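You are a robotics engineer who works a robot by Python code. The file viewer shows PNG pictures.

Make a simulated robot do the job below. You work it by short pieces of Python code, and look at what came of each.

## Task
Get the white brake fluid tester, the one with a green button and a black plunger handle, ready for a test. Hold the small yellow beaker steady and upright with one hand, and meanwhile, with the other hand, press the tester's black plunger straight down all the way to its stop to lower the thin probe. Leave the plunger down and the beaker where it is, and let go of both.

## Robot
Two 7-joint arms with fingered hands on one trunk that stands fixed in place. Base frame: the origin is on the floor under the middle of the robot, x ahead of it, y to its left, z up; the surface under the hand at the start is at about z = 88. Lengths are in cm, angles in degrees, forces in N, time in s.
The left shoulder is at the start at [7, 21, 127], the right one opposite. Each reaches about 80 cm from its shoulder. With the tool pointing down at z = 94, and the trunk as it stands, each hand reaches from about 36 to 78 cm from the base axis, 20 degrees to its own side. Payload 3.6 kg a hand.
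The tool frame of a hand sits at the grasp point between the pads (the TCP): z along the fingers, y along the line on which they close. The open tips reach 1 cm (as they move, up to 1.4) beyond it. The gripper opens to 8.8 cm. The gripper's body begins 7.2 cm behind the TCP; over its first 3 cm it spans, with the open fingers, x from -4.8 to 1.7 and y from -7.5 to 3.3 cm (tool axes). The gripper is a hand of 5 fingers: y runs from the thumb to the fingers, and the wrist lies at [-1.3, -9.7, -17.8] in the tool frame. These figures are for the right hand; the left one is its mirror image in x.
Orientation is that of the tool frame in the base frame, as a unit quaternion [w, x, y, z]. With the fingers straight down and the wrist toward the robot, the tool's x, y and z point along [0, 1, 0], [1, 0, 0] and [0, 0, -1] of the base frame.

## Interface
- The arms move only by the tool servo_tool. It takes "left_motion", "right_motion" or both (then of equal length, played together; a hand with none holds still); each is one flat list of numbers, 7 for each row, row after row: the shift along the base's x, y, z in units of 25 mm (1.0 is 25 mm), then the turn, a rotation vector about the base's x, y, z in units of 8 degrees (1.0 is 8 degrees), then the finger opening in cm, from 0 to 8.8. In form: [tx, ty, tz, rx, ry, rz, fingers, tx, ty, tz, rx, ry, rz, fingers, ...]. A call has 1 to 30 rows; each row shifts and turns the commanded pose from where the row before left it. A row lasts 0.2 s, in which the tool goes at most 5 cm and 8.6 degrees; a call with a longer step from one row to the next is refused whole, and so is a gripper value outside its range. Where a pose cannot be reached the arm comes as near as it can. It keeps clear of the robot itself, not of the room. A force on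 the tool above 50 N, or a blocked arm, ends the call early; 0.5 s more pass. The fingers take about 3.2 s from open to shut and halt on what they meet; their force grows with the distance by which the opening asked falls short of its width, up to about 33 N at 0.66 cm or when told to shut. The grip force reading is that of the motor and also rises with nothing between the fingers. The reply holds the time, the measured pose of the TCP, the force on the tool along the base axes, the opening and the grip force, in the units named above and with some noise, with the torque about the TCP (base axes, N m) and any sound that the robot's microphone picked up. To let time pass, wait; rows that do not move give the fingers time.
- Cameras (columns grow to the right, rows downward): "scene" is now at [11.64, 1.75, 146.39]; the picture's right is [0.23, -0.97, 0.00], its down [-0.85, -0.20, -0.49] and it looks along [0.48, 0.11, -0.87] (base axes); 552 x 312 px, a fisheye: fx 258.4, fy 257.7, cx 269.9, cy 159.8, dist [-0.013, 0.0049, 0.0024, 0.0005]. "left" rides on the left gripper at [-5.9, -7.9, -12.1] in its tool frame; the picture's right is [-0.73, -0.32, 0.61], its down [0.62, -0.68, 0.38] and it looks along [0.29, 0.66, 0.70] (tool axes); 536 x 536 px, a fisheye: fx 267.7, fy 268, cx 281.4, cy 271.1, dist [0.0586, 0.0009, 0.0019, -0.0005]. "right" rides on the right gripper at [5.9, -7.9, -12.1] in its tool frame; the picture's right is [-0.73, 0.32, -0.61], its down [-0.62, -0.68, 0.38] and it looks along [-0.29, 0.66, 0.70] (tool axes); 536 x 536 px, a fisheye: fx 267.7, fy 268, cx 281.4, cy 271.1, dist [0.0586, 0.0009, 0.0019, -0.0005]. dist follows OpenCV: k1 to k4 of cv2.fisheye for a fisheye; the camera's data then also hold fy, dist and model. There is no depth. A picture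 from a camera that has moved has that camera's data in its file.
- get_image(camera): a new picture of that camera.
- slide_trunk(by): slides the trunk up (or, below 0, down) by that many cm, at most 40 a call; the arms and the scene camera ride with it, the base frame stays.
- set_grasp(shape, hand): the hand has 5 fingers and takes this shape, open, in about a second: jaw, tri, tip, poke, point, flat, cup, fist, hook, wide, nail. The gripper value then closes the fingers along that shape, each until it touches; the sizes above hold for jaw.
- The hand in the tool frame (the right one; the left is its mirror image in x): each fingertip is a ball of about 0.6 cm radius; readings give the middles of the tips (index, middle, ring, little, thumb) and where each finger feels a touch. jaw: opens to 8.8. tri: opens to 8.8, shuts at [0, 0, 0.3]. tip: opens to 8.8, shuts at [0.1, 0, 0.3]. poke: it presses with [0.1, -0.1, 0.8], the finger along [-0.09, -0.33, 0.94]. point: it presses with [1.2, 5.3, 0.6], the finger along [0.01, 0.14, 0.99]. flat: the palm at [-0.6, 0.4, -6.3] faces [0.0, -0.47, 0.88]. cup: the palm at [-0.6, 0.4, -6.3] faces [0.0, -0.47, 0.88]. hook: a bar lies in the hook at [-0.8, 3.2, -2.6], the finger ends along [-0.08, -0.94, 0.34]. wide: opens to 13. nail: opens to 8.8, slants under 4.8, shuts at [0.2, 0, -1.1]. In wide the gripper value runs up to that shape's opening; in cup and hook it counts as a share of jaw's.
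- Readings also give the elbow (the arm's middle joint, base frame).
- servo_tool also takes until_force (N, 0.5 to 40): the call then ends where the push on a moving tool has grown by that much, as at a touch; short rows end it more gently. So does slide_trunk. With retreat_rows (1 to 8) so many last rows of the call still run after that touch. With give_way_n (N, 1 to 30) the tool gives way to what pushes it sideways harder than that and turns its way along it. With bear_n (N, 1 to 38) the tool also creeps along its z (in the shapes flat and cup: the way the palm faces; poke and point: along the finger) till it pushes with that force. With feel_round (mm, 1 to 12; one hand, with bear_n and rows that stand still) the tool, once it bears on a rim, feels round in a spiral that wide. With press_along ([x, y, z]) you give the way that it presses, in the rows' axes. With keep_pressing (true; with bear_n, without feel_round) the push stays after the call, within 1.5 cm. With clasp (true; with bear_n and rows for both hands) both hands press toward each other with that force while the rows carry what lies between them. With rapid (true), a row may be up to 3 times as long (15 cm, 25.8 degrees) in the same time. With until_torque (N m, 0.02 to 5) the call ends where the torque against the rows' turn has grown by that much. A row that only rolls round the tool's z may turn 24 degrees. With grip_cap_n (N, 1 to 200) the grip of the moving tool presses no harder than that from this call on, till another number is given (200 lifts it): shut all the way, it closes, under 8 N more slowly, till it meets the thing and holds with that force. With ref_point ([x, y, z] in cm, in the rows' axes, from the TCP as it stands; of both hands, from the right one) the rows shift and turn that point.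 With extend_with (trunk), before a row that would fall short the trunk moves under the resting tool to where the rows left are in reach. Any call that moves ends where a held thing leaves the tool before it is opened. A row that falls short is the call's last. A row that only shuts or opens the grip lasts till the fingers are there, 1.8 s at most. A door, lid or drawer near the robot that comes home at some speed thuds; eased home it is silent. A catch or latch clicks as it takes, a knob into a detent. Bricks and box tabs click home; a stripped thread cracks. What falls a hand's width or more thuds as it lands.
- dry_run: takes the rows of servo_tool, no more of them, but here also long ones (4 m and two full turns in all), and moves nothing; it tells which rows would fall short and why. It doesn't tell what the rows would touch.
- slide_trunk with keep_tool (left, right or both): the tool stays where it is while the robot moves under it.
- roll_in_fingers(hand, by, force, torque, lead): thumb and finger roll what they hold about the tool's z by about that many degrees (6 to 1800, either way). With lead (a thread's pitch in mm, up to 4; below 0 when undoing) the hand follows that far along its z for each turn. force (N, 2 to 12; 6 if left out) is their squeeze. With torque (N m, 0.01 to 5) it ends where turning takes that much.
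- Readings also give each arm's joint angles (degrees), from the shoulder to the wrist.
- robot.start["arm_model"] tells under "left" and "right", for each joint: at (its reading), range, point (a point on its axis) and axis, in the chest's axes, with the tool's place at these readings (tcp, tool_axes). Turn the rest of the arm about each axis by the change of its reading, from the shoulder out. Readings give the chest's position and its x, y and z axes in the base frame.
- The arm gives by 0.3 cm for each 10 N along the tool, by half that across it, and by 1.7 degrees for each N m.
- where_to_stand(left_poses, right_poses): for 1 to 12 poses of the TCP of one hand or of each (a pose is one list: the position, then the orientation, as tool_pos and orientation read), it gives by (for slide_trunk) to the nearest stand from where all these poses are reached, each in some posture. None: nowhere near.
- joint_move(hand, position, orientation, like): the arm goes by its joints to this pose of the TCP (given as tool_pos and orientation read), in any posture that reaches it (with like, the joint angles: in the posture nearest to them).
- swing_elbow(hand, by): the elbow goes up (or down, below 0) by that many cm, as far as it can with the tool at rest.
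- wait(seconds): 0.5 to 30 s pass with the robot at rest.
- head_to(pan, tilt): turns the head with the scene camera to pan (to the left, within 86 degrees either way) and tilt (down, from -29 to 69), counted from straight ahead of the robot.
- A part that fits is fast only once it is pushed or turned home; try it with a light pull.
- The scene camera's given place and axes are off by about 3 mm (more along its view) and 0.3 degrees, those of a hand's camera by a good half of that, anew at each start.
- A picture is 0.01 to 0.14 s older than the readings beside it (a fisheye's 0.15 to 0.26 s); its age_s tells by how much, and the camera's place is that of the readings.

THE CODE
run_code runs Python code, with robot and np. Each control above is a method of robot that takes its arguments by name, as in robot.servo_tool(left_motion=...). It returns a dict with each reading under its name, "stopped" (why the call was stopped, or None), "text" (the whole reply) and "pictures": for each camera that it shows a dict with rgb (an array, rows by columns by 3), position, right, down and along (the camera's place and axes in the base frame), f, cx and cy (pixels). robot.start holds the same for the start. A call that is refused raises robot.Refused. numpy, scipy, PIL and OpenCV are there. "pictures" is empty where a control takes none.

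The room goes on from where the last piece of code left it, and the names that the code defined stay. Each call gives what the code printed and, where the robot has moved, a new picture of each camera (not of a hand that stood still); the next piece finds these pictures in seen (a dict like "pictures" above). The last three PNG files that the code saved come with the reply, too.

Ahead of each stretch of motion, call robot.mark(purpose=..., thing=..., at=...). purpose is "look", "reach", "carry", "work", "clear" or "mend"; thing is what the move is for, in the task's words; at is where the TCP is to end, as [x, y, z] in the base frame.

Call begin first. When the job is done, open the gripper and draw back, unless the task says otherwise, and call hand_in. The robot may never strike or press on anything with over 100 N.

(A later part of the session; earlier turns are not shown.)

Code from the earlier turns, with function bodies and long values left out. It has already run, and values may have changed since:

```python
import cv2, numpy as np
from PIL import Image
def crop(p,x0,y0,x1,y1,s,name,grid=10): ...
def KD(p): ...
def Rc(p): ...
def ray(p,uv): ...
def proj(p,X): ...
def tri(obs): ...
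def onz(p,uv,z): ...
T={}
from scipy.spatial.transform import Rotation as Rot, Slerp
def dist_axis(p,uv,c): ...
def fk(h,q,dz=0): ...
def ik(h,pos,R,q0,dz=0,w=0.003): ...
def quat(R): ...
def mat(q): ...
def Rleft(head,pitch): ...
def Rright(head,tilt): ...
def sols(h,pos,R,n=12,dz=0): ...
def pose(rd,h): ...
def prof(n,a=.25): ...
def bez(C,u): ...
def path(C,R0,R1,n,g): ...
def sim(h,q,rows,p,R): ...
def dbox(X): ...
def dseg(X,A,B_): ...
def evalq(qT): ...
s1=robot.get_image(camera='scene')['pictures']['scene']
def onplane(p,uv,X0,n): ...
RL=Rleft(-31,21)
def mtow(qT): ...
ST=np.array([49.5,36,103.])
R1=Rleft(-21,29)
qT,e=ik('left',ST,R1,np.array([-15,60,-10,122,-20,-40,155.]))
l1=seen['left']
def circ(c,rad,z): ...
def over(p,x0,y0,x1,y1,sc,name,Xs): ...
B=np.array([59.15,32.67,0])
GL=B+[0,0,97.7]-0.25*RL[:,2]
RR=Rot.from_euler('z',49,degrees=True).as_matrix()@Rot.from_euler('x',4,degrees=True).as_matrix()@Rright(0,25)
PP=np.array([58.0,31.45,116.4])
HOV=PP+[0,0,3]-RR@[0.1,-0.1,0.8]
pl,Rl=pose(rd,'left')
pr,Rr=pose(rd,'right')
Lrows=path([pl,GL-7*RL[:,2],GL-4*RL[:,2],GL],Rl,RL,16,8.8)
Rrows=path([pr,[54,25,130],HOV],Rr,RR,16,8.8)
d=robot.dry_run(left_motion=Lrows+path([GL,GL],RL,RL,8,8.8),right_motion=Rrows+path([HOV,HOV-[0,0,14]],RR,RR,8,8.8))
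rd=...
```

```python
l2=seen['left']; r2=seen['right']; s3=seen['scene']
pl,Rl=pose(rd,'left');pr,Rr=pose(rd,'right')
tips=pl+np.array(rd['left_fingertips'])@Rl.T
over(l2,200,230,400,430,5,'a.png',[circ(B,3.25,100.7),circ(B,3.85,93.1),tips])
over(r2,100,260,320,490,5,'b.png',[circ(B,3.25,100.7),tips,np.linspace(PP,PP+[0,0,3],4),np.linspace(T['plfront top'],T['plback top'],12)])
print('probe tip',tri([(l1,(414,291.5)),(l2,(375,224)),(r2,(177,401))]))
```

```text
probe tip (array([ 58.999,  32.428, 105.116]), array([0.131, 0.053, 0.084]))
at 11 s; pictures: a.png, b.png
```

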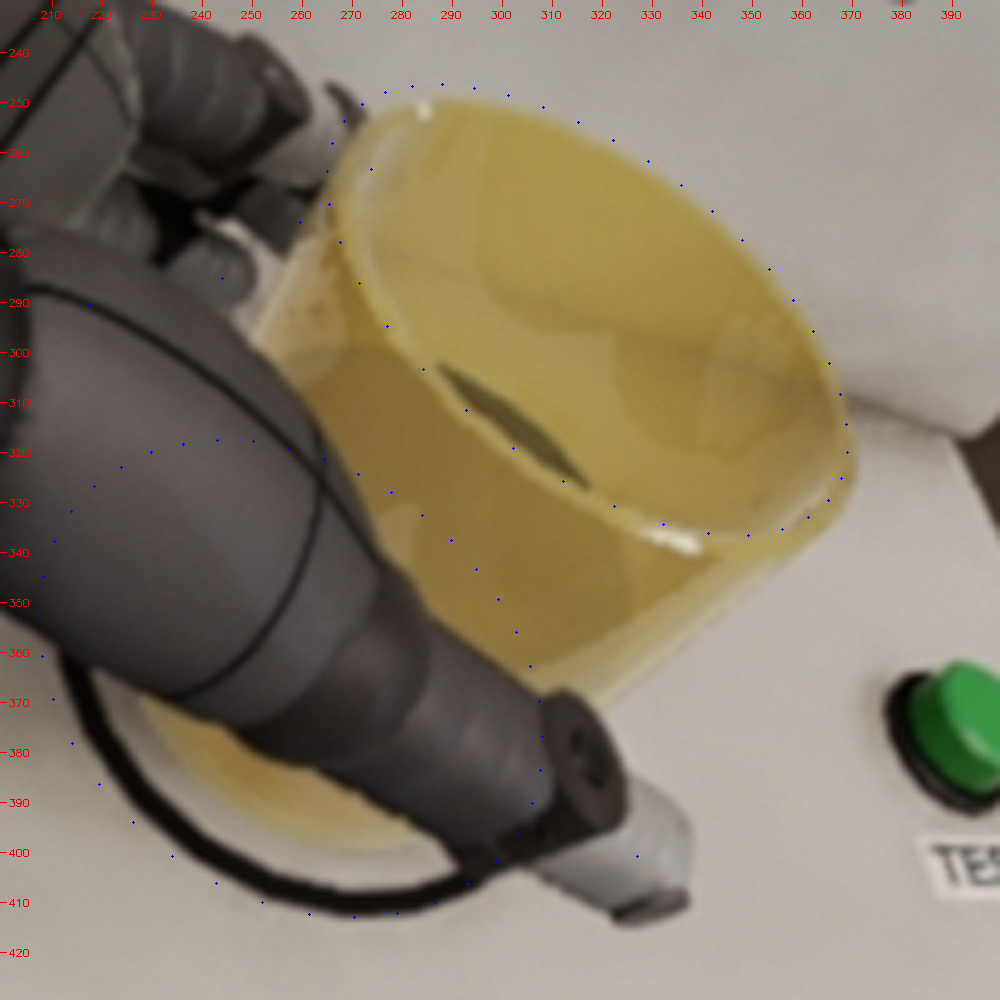

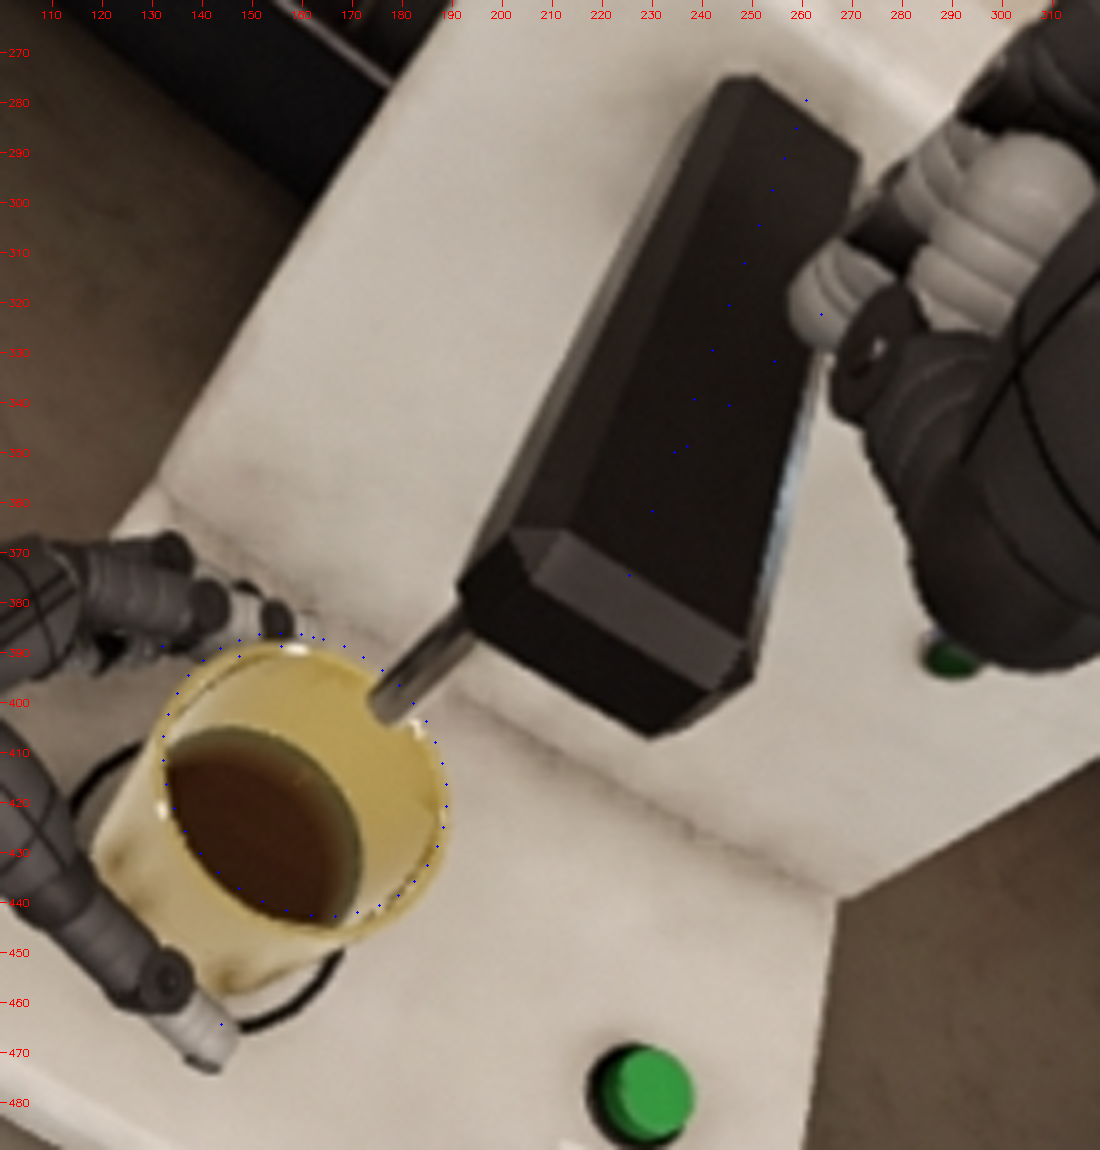

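```python
robot.mark(purpose='reach',thing='small yellow beaker',at=GL.round(1).tolist())
rows=[]
for g in (8.1,7.4,6.8,6.3,5.8,5.3,4.8,4.8,4.8): rows+=[0,0,0,0,0,0,g]
rd=robot.servo_tool(left_motion=rows,grip_cap_n=10)
print(rd['text'])
r3=robot.get_image(camera='right')['pictures']['right']
B=np.array([59.05,32.52,0])
over(r3,60,340,220,490,6,'b.png',[circ(B,3.25,100.6)])
```

```text
clock: 15.2
left_tool_pos: [58.97, 32.7, 97.7]
left_orientation: [0.546, 0.217, 0.795, -0.153]
left_wrist_force: [0.4, 0.2, -0.4]
left_mean force: [-0.09, 0.11, 0.07]
left_wrist_torque: [0.01, -0.01, 0.0]
left_finger_gap: 6.47
left_grasp_force: 10.3
left_shape: jaw
left_fingertips: [[-0.51, 3.48, 0.42], [0.87, 3.43, 0.29], [2.25, 3.15, 0.01], [3.51, 2.96, -0.87], [0.06, -3.62, 0.42]]
left_touch: [[-0.51, 3.14, 0.09], [0.75, 3.07, 0.49], [2.23, 2.73, 0.27], -, [0.0, -3.22, 0.4]]
left_joint angles: [5.1, 47.4, -21.2, 103.4, -16.6, -35.3, 144.7]
left_elbow: [11.81, 42.94, 105.76]
right_tool_pos: [57.76, 31.06, 120.08]
right_orientation: [0.042, 0.35, 0.911, 0.215]
right_wrist_force: [0.3, 0.8, -0.3]
right_mean force: [0.05, -0.05, 0.01]
right_wrist_torque: [0.01, -0.02, -0.03]
right_finger_gap: 0.01
right_grasp_force: 0.0
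right_shape: poke
right_fingertips: [[0.24, 0.0, 0.31], [-0.76, -0.35, -4.07], [-2.14, -0.52, -4.55], [-3.16, -0.65, -5.14], [0.45, -0.33, -3.5]]
right_joint angles: [100.4, -17.5, -95.3, 51.6, -107.0, 32.1, -140.9]
right_elbow: [35.12, -9.06, 131.61]
left joints allow a turn about the tool's z of: [320.0, -120.0]
trunk travel left (down, up): [-80.6, 13.4]
chest position: [0.36, 0.29, 127.04]
chest axes: [[1.0, 0.0, -0.0028], [0.0, 1.0, -0.0021], [0.0028, 0.0021, 1.0]]
head pan, tilt: [56.0, 38.0]
at 15 s; pictures: scene, left, b.png
```

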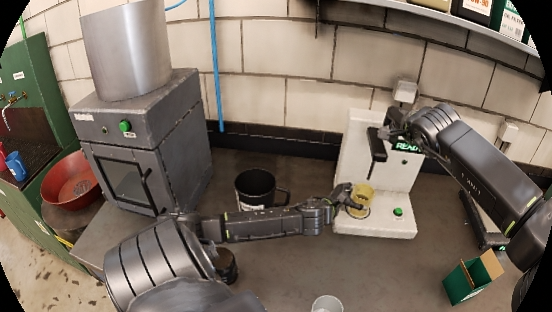

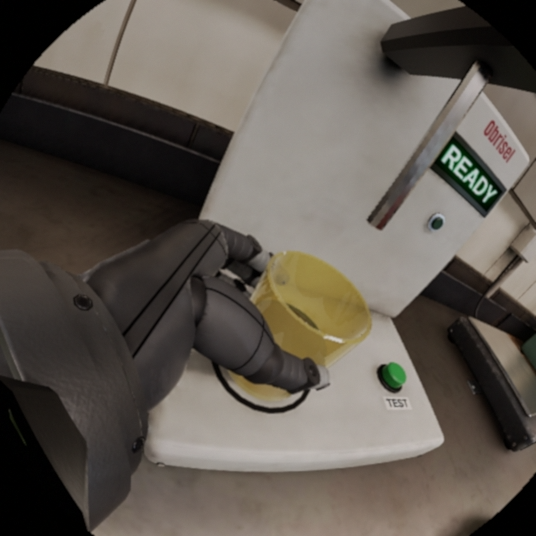

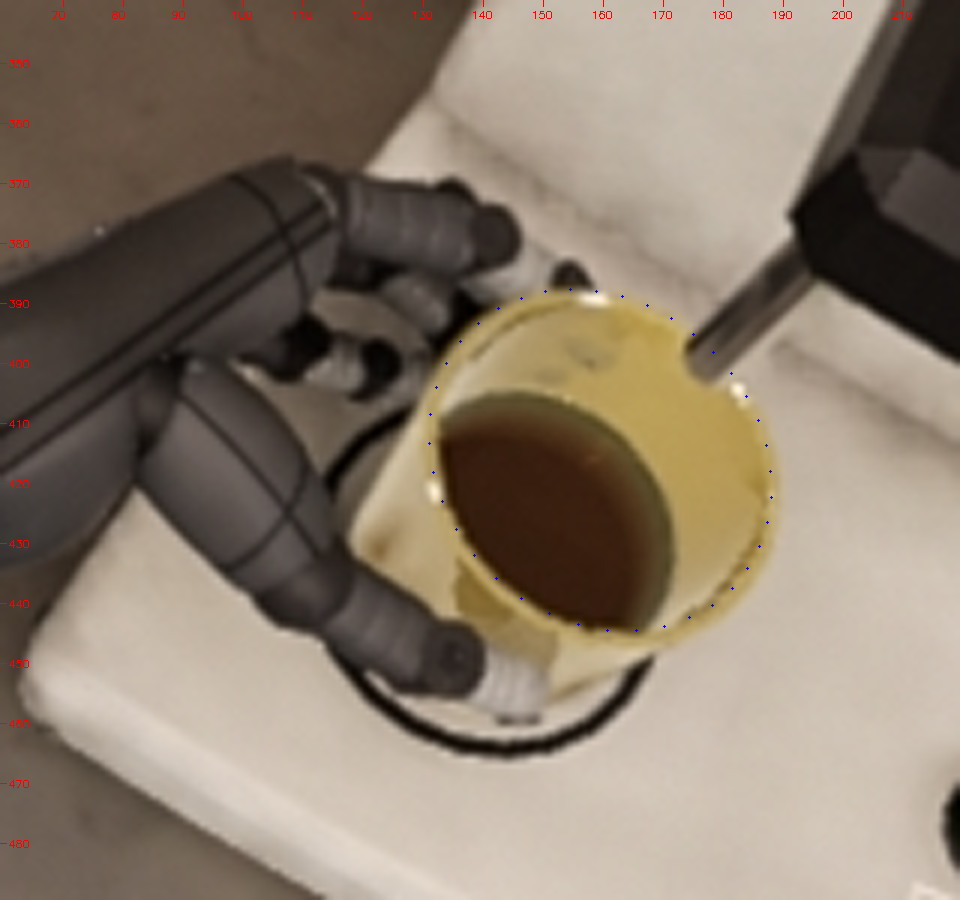

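```python
robot.mark(purpose='work',thing='black plunger',at=[57.8,31.1,107])
rows=[]
for dz in [.3]+[.5]*21+[.4,.3,.3,.3,.25,.25,.25,.25]: rows+=[0,0,-dz/2.5,0,0,0,0]
rd=robot.servo_tool(right_motion=rows,until_force=16)
print(rd['text'])
l4=robot.get_image(camera='left')['pictures']['left']; Image.fromarray(l4['rgb']).save('a.png')
```

```text
clock: 21.8
left_tool_pos: [58.95, 32.69, 97.71]
left_orientation: [0.546, 0.217, 0.795, -0.152]
left_wrist_force: [-0.1, 0.3, 0.2]
left_wrist_torque: [0.02, -0.05, 0.01]
left_finger_gap: 5.95
left_grasp_force: 10.1
left_shape: jaw
left_fingertips: [[-0.52, 3.37, 0.39], [0.88, 3.35, 0.31], [2.35, 3.1, 0.11], [3.55, 2.98, -1.14], [0.03, -3.73, 0.3]]
left_touch: [[-0.49, 3.16, 0.11], [0.78, 3.02, 0.55], [2.23, 2.67, 0.19], -, [-0.05, -3.37, 0.36]]
left_joint angles: [5.0, 47.1, -21.1, 103.0, -17.0, -35.0, 144.8]
left_elbow: [11.63, 42.71, 106.27]
right_tool_pos: [57.76, 30.94, 107.34]
right_orientation: [0.042, 0.35, 0.911, 0.215]
right_wrist_force: [-0.2, -0.3, 2.6]
right_wrist_torque: [-0.02, 0.01, -0.01]
right_finger_gap: 0.01
right_grasp_force: 0.2
right_shape: poke
right_fingertips: [[0.27, 0.18, 0.26], [-0.76, -0.35, -4.07], [-2.14, -0.52, -4.55], [-3.16, -0.65, -5.14], [0.45, -0.33, -3.5]]
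right_touch: [[0.09, -0.02, 0.75], -, -, -, -]
right_joint angles: [82.4, -18.2, -95.8, 49.4, -129.4, 26.1, -133.8]
right_elbow: [35.0, -8.66, 123.09]
right joints allow a turn about the tool's z of: [20.0, 0.0]
trunk travel left (down, up): [-80.6, 13.4]
chest position: [0.32, 0.13, 127.26]
chest axes: [[1.0, -0.0001, -0.0023], [0.0001, 1.0, -0.0018], [0.0023, 0.0018, 1.0]]
head pan, tilt: [56.0, 38.0]
at 22 s; pictures: scene, right, left, a.png
```

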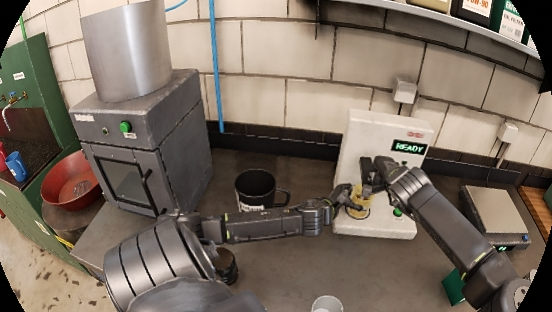

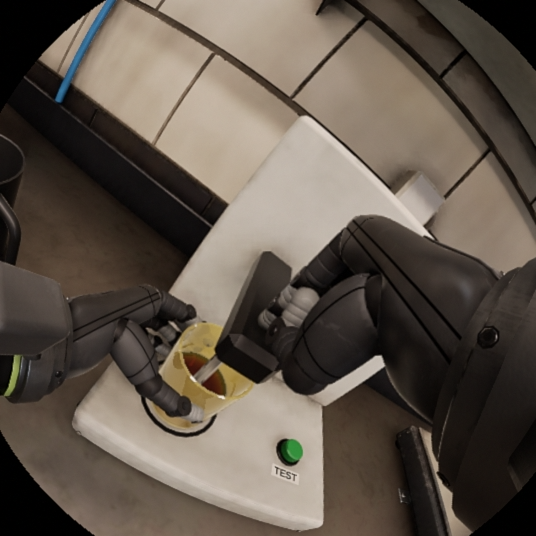

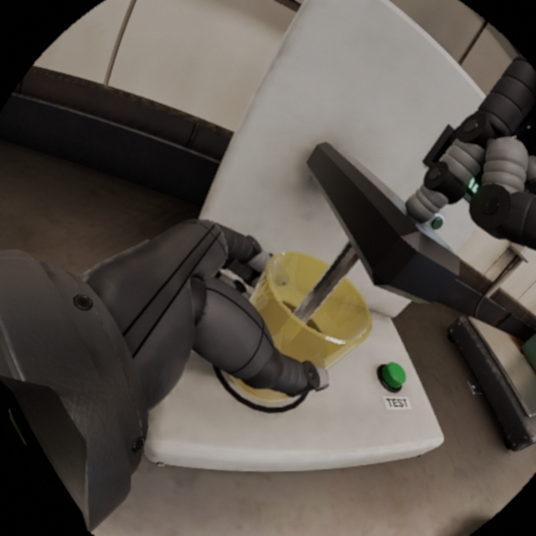

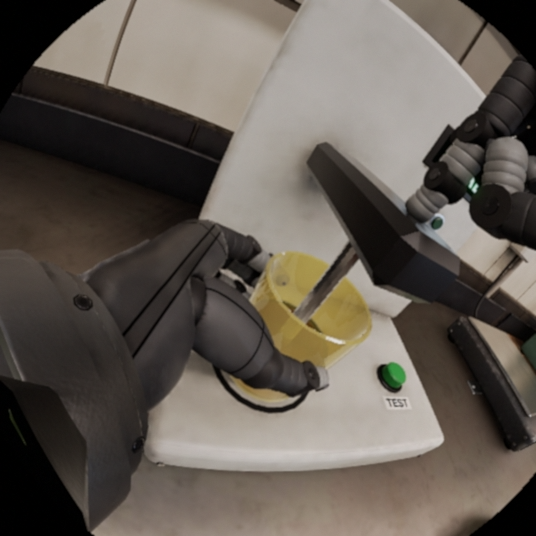

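```python
print(rd['stopped'])
if rd['stopped'] is None:
    robot.mark(purpose='work',thing='black plunger',at=[57.8,31.0,106.3])
    rd=robot.servo_tool(right_motion=[0,0,-.15/2.5,0,0,0,0]*12,until_force=14)
    print(rd['stopped']);print(rd['text'])
    l5=robot.get_image(camera='left')['pictures']['left']
    Image.fromarray(cv2.resize(np.hstack([l4['rgb'][120:420,230:500],l5['rgb'][120:420,230:500]]),None,fx=2.5,fy=2.5)).save('a.png')
```

```text
None
stopped in row 11 (right hand): the force on the tool changed by as much as was asked; the commanded pose now lies on the row's line, as far along as the tool got
clock: 24.6
left_tool_pos: [58.93, 32.65, 97.68]
left_orientation: [0.547, 0.216, 0.794, -0.151]
left_wrist_force: [0.7, 0.6, -0.3]
left_wrist_torque: [0.07, -0.03, 0.01]
left_finger_gap: 6.13
left_grasp_force: 10.3
left_shape: jaw
left_fingertips: [[-0.52, 3.37, 0.39], [1.0, 3.47, 0.31], [2.35, 3.1, 0.11], [3.55, 2.98, -1.14], [0.03, -3.73, 0.3]]
left_touch: [[-0.57, 3.08, 0.05], [0.83, 2.95, 0.49], [2.18, 2.68, 0.25], -, [-0.16, -3.17, 0.41]]
left_joint angles: [5.1, 47.2, -21.1, 103.3, -16.9, -35.2, 144.7]
left_elbow: [11.88, 42.62, 105.64]
right_tool_pos: [57.86, 30.97, 106.59]
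right_orientation: [0.041, 0.35, 0.91, 0.22]
right_wrist_force: [0.3, -0.1, 3.6]
right_wrist_torque: [0.03, 0.0, -0.02]
right_finger_gap: 0.01
right_grasp_force: 0.1
right_shape: poke
right_fingertips: [[0.27, 0.18, 0.26], [-0.76, -0.35, -4.07], [-2.14, -0.52, -4.55], [-3.16, -0.65, -5.14], [0.45, -0.33, -3.5]]
right_touch: [[0.15, 0.08, 0.67], -, -, -, -]
right_joint angles: [79.4, -18.3, -92.1, 48.5, -132.1, 26.6, -136.6]
right_elbow: [34.97, -8.55, 121.74]
right joints allow a turn about the tool's z of: [20.0, 0.0]
trunk travel left (down, up): [-80.6, 13.4]
chest position: [0.21, 0.16, 127.07]
chest axes: [[1.0, 0.0001, -0.0021], [-0.0001, 1.0, -0.0016], [0.0021, 0.0016, 1.0]]
head pan, tilt: [56.0, 38.0]
stopped in row 11 (right hand): the force on the tool changed by as much as was asked; the commanded pose now lies on the row's line, as far along as the tool got
at 25 s; pictures: scene, right, a.png
```

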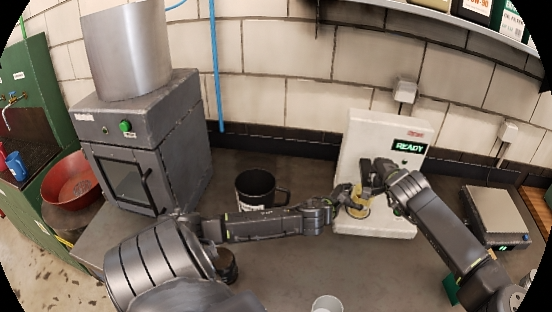

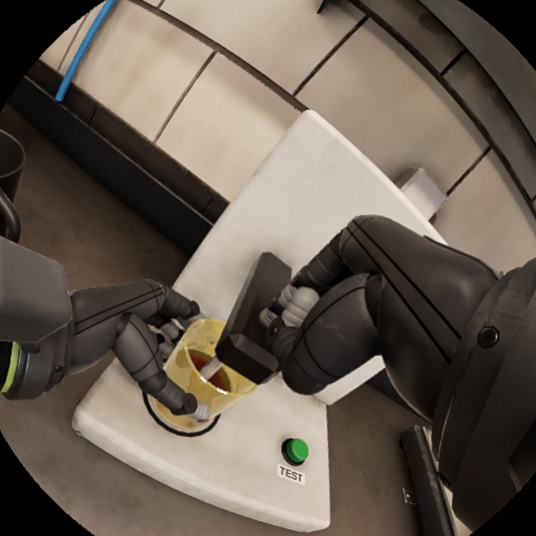

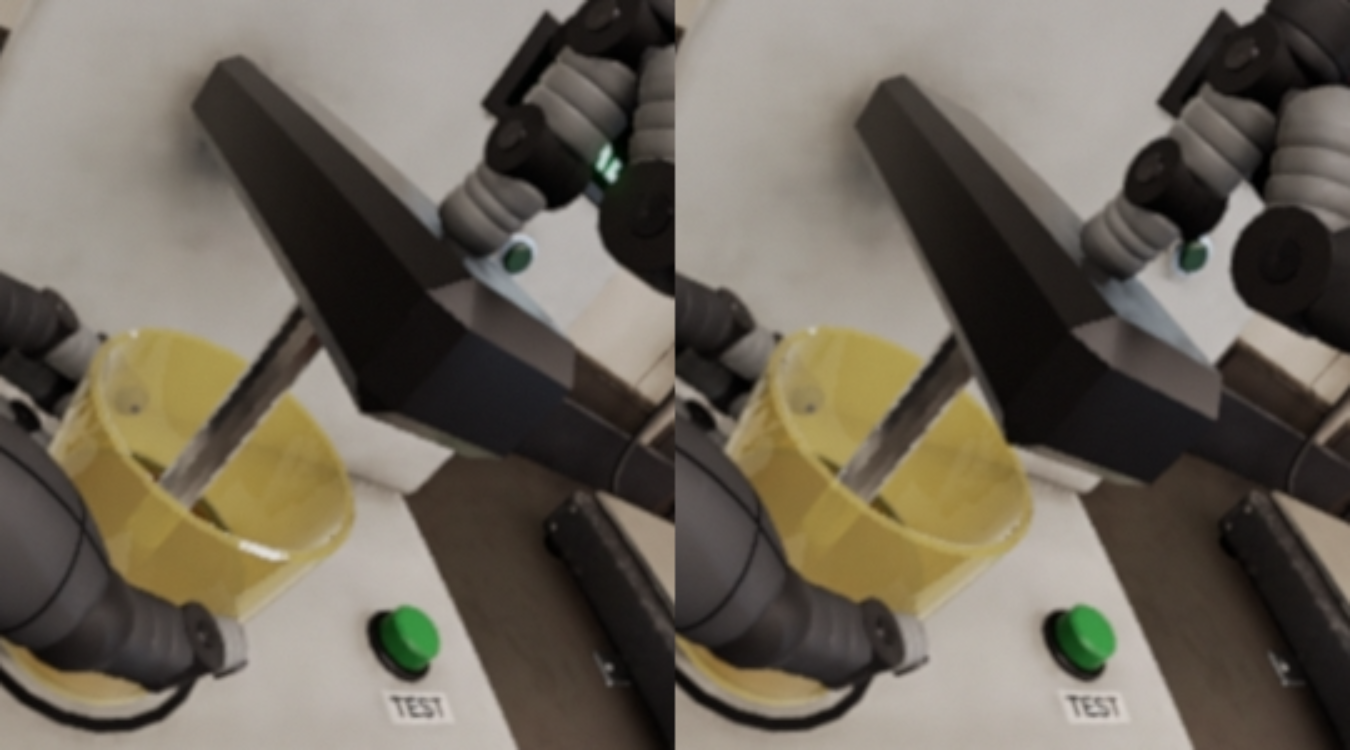

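```python
pr,Rr=pose(rd,'right'); END=np.array([50,13,121.])
robot.mark(purpose='clear',thing='black plunger',at=END.tolist())
rd=robot.servo_tool(right_motion=path([pr,pr+[0,0,6],pr+[-2,-5,12],END],Rr,Rr,10,0))
print(rd['stopped'],rd['right_tool_pos'],rd['left_tool_pos'],rd['left_grasp_force'])
l6=robot.get_image(camera='left')['pictures']['left']
Image.fromarray(cv2.resize(np.hstack([l5['rgb'][120:420,230:500],l6['rgb'][120:420,230:500]]),None,fx=2.5,fy=2.5)).save('a.png')
```

```text
None [49.91, 13.17, 121.12] [58.99, 32.66, 97.68] 10.0
at 27 s; pictures: scene, right, a.png
```

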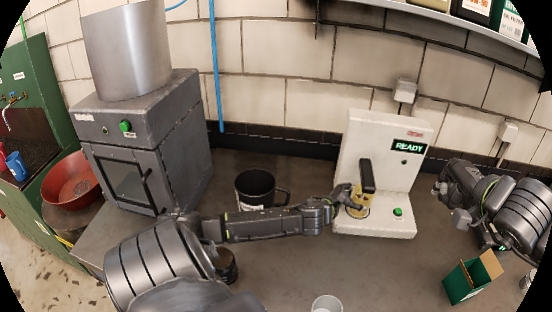

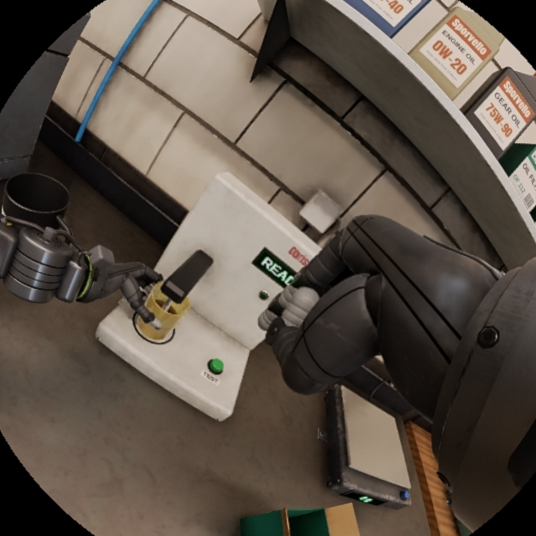

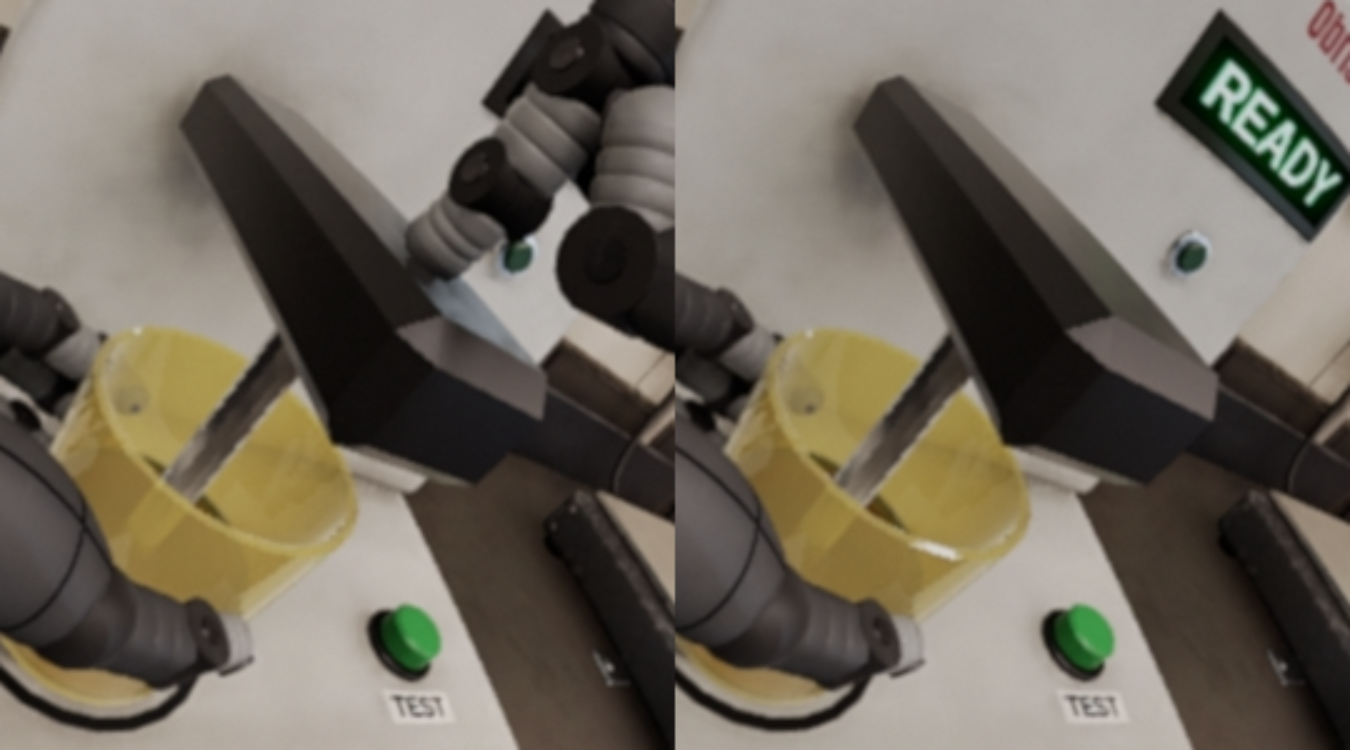

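```python
pl,Rl=pose(rd,'left'); END=np.array([47.5,38,105.])
rows=[0,0,0,0,0,0,8.8]+path([pl,pl-5*Rl[:,2],pl-9*Rl[:,2],END],Rl,Rl,10,8.8)
d=robot.dry_run(left_motion=rows);print(d['text'])
if d['text'].startswith('every row'):
    robot.mark(purpose='clear',thing='small yellow beaker',at=END.tolist())
    rd=robot.servo_tool(left_motion=rows); print(rd['text'])
    s7=robot.get_image(camera='scene')['pictures']['scene']; r7=robot.get_image(camera='right')['pictures']['right']
    Image.fromarray(cv2.resize(np.vstack([s1['rgb'],s7['rgb']]),None,fx=2,fy=2)).save('a.png')
    over(r7,60,220,260,400,5,'b.png',[circ(B,3.25,100.6)])
```

```text
every row is in reach
left fingertips at the last pose, as now bent (base frame): [[49.6, 40.7, 105.3], [49.1, 41.0, 104.0], [48.2, 41.2, 102.8], [46.9, 41.8, 102.0], [45.7, 34.8, 104.9]]
clock: 31.0
left_tool_pos: [47.49, 38.03, 104.96]
left_orientation: [0.547, 0.217, 0.794, -0.152]
left_wrist_force: [0.6, 0.8, 0.7]
left_wrist_torque: [0.0, -0.03, 0.0]
left_finger_gap: 8.82
left_grasp_force: 0.1
left_shape: jaw
left_fingertips: [[-0.49, 4.98, 0.25], [0.92, 4.96, 0.38], [2.31, 5.07, -0.05], [3.64, 4.84, -1.67], [0.02, -5.01, 0.12]]
left_joint angles: [-36.8, 57.9, 17.3, 127.9, -6.7, -34.4, 144.8]
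left_elbow: [-0.24, 47.61, 112.43]
right_tool_pos: [49.96, 13.06, 120.93]
right_orientation: [0.043, 0.348, 0.911, 0.217]
right_wrist_force: [-0.2, -0.6, -0.1]
right_wrist_torque: [0.0, 0.01, 0.0]
right_finger_gap: 0.01
right_grasp_force: 0.0
right_shape: poke
right_fingertips: [[0.2, -0.02, 0.29], [-0.76, -0.35, -4.07], [-2.14, -0.52, -4.55], [-3.16, -0.65, -5.14], [0.45, -0.33, -3.5]]
right_joint angles: [94.1, 21.6, -83.4, 108.6, -127.8, 48.9, -124.1]
right_elbow: [36.26, -29.41, 129.21]
left joints allow a turn about the tool's z of: [340.0, -160.0]
trunk travel left (down, up): [-80.6, 13.4]
chest position: [0.28, 0.19, 127.05]
chest axes: [[1.0, 0.0, -0.0021], [0.0, 1.0, -0.0013], [0.0021, 0.0013, 1.0]]
head pan, tilt: [56.0, 38.0]
at 31 s; pictures: scene, left, a.png, b.png
```

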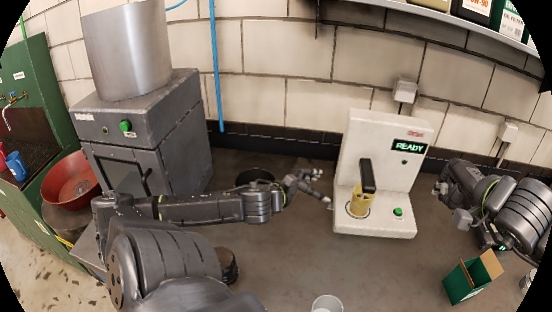

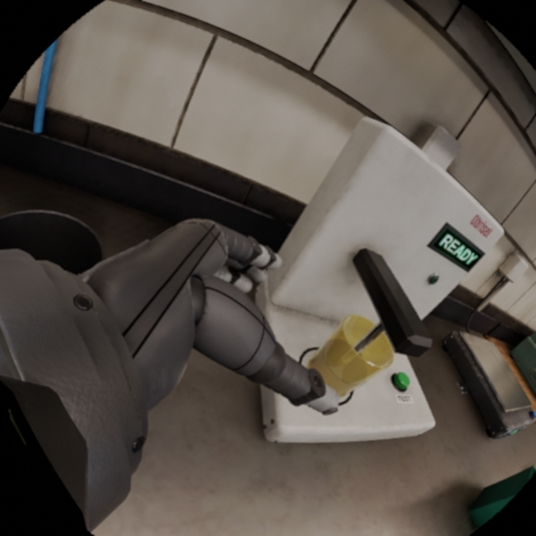

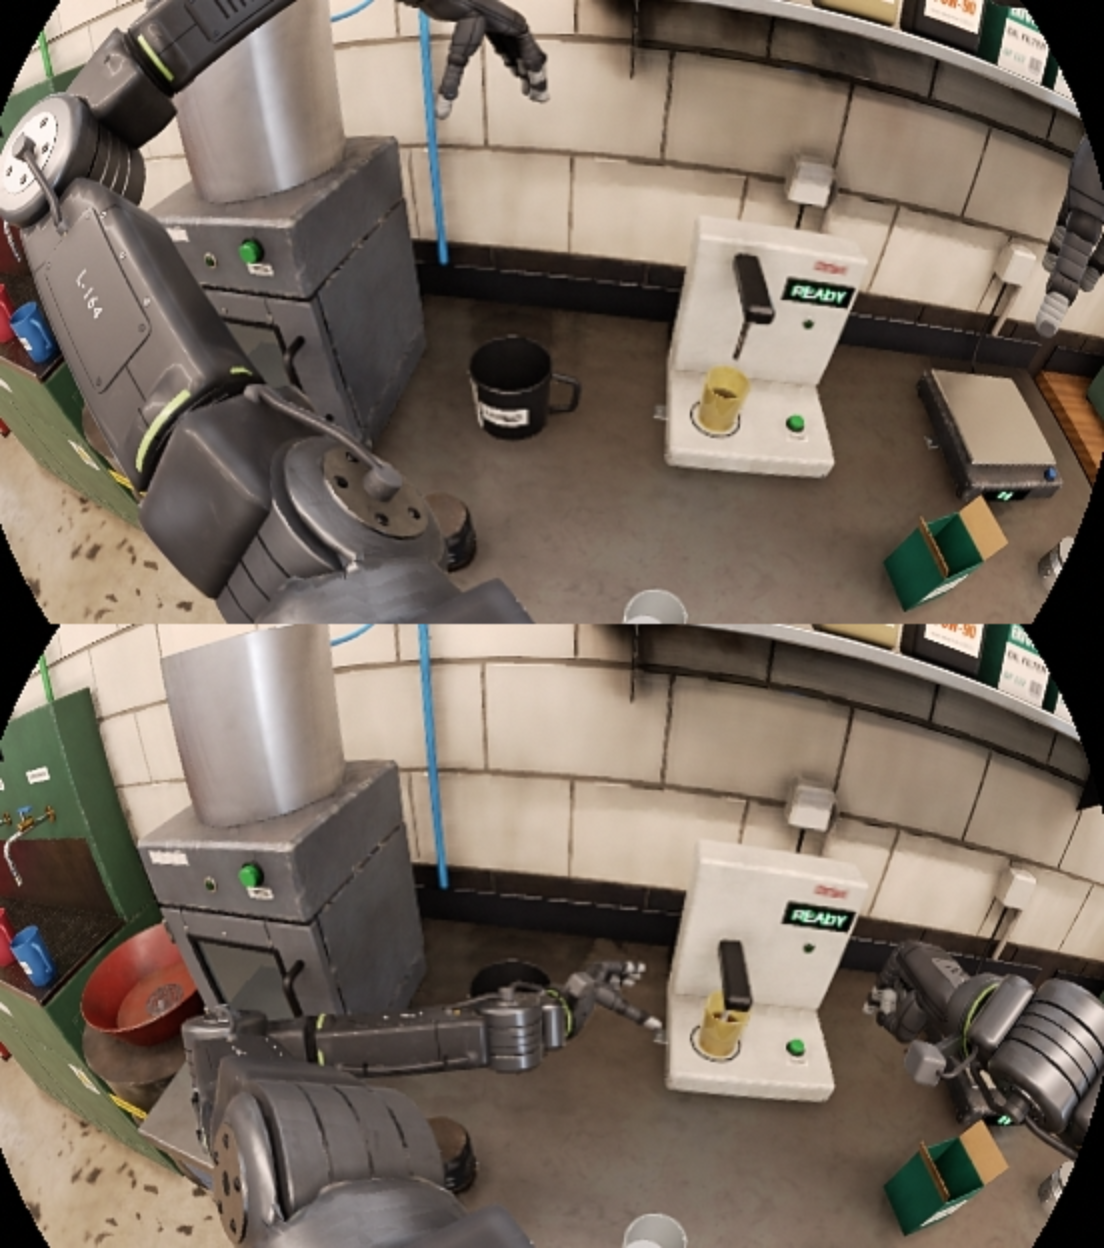

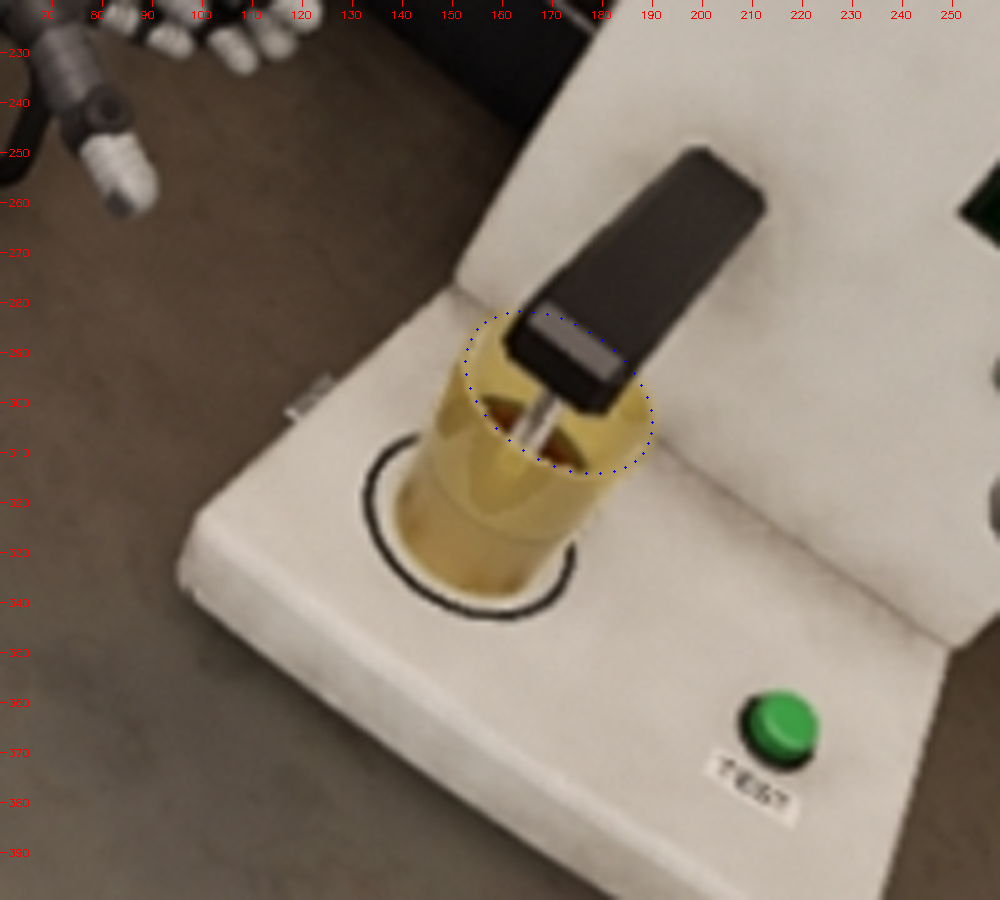

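```python
robot.mark(purpose='clear',thing='black plunger',at=rd['right_tool_pos'])
rd=robot.set_grasp(shape='jaw',hand='right'); print(rd['stopped'],rd['right_finger_gap'],rd['left_finger_gap'])
```

```text
None 8.1 8.82
at 32 s; pictures: scene, right
```

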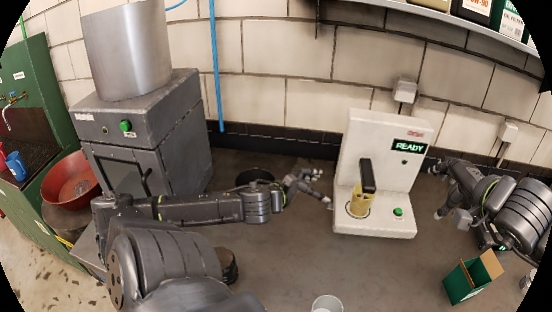

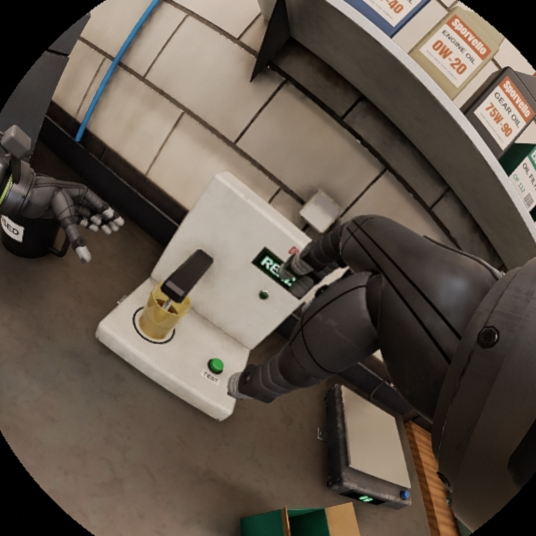

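Request:
hand_in()

```text
Handed in.
```

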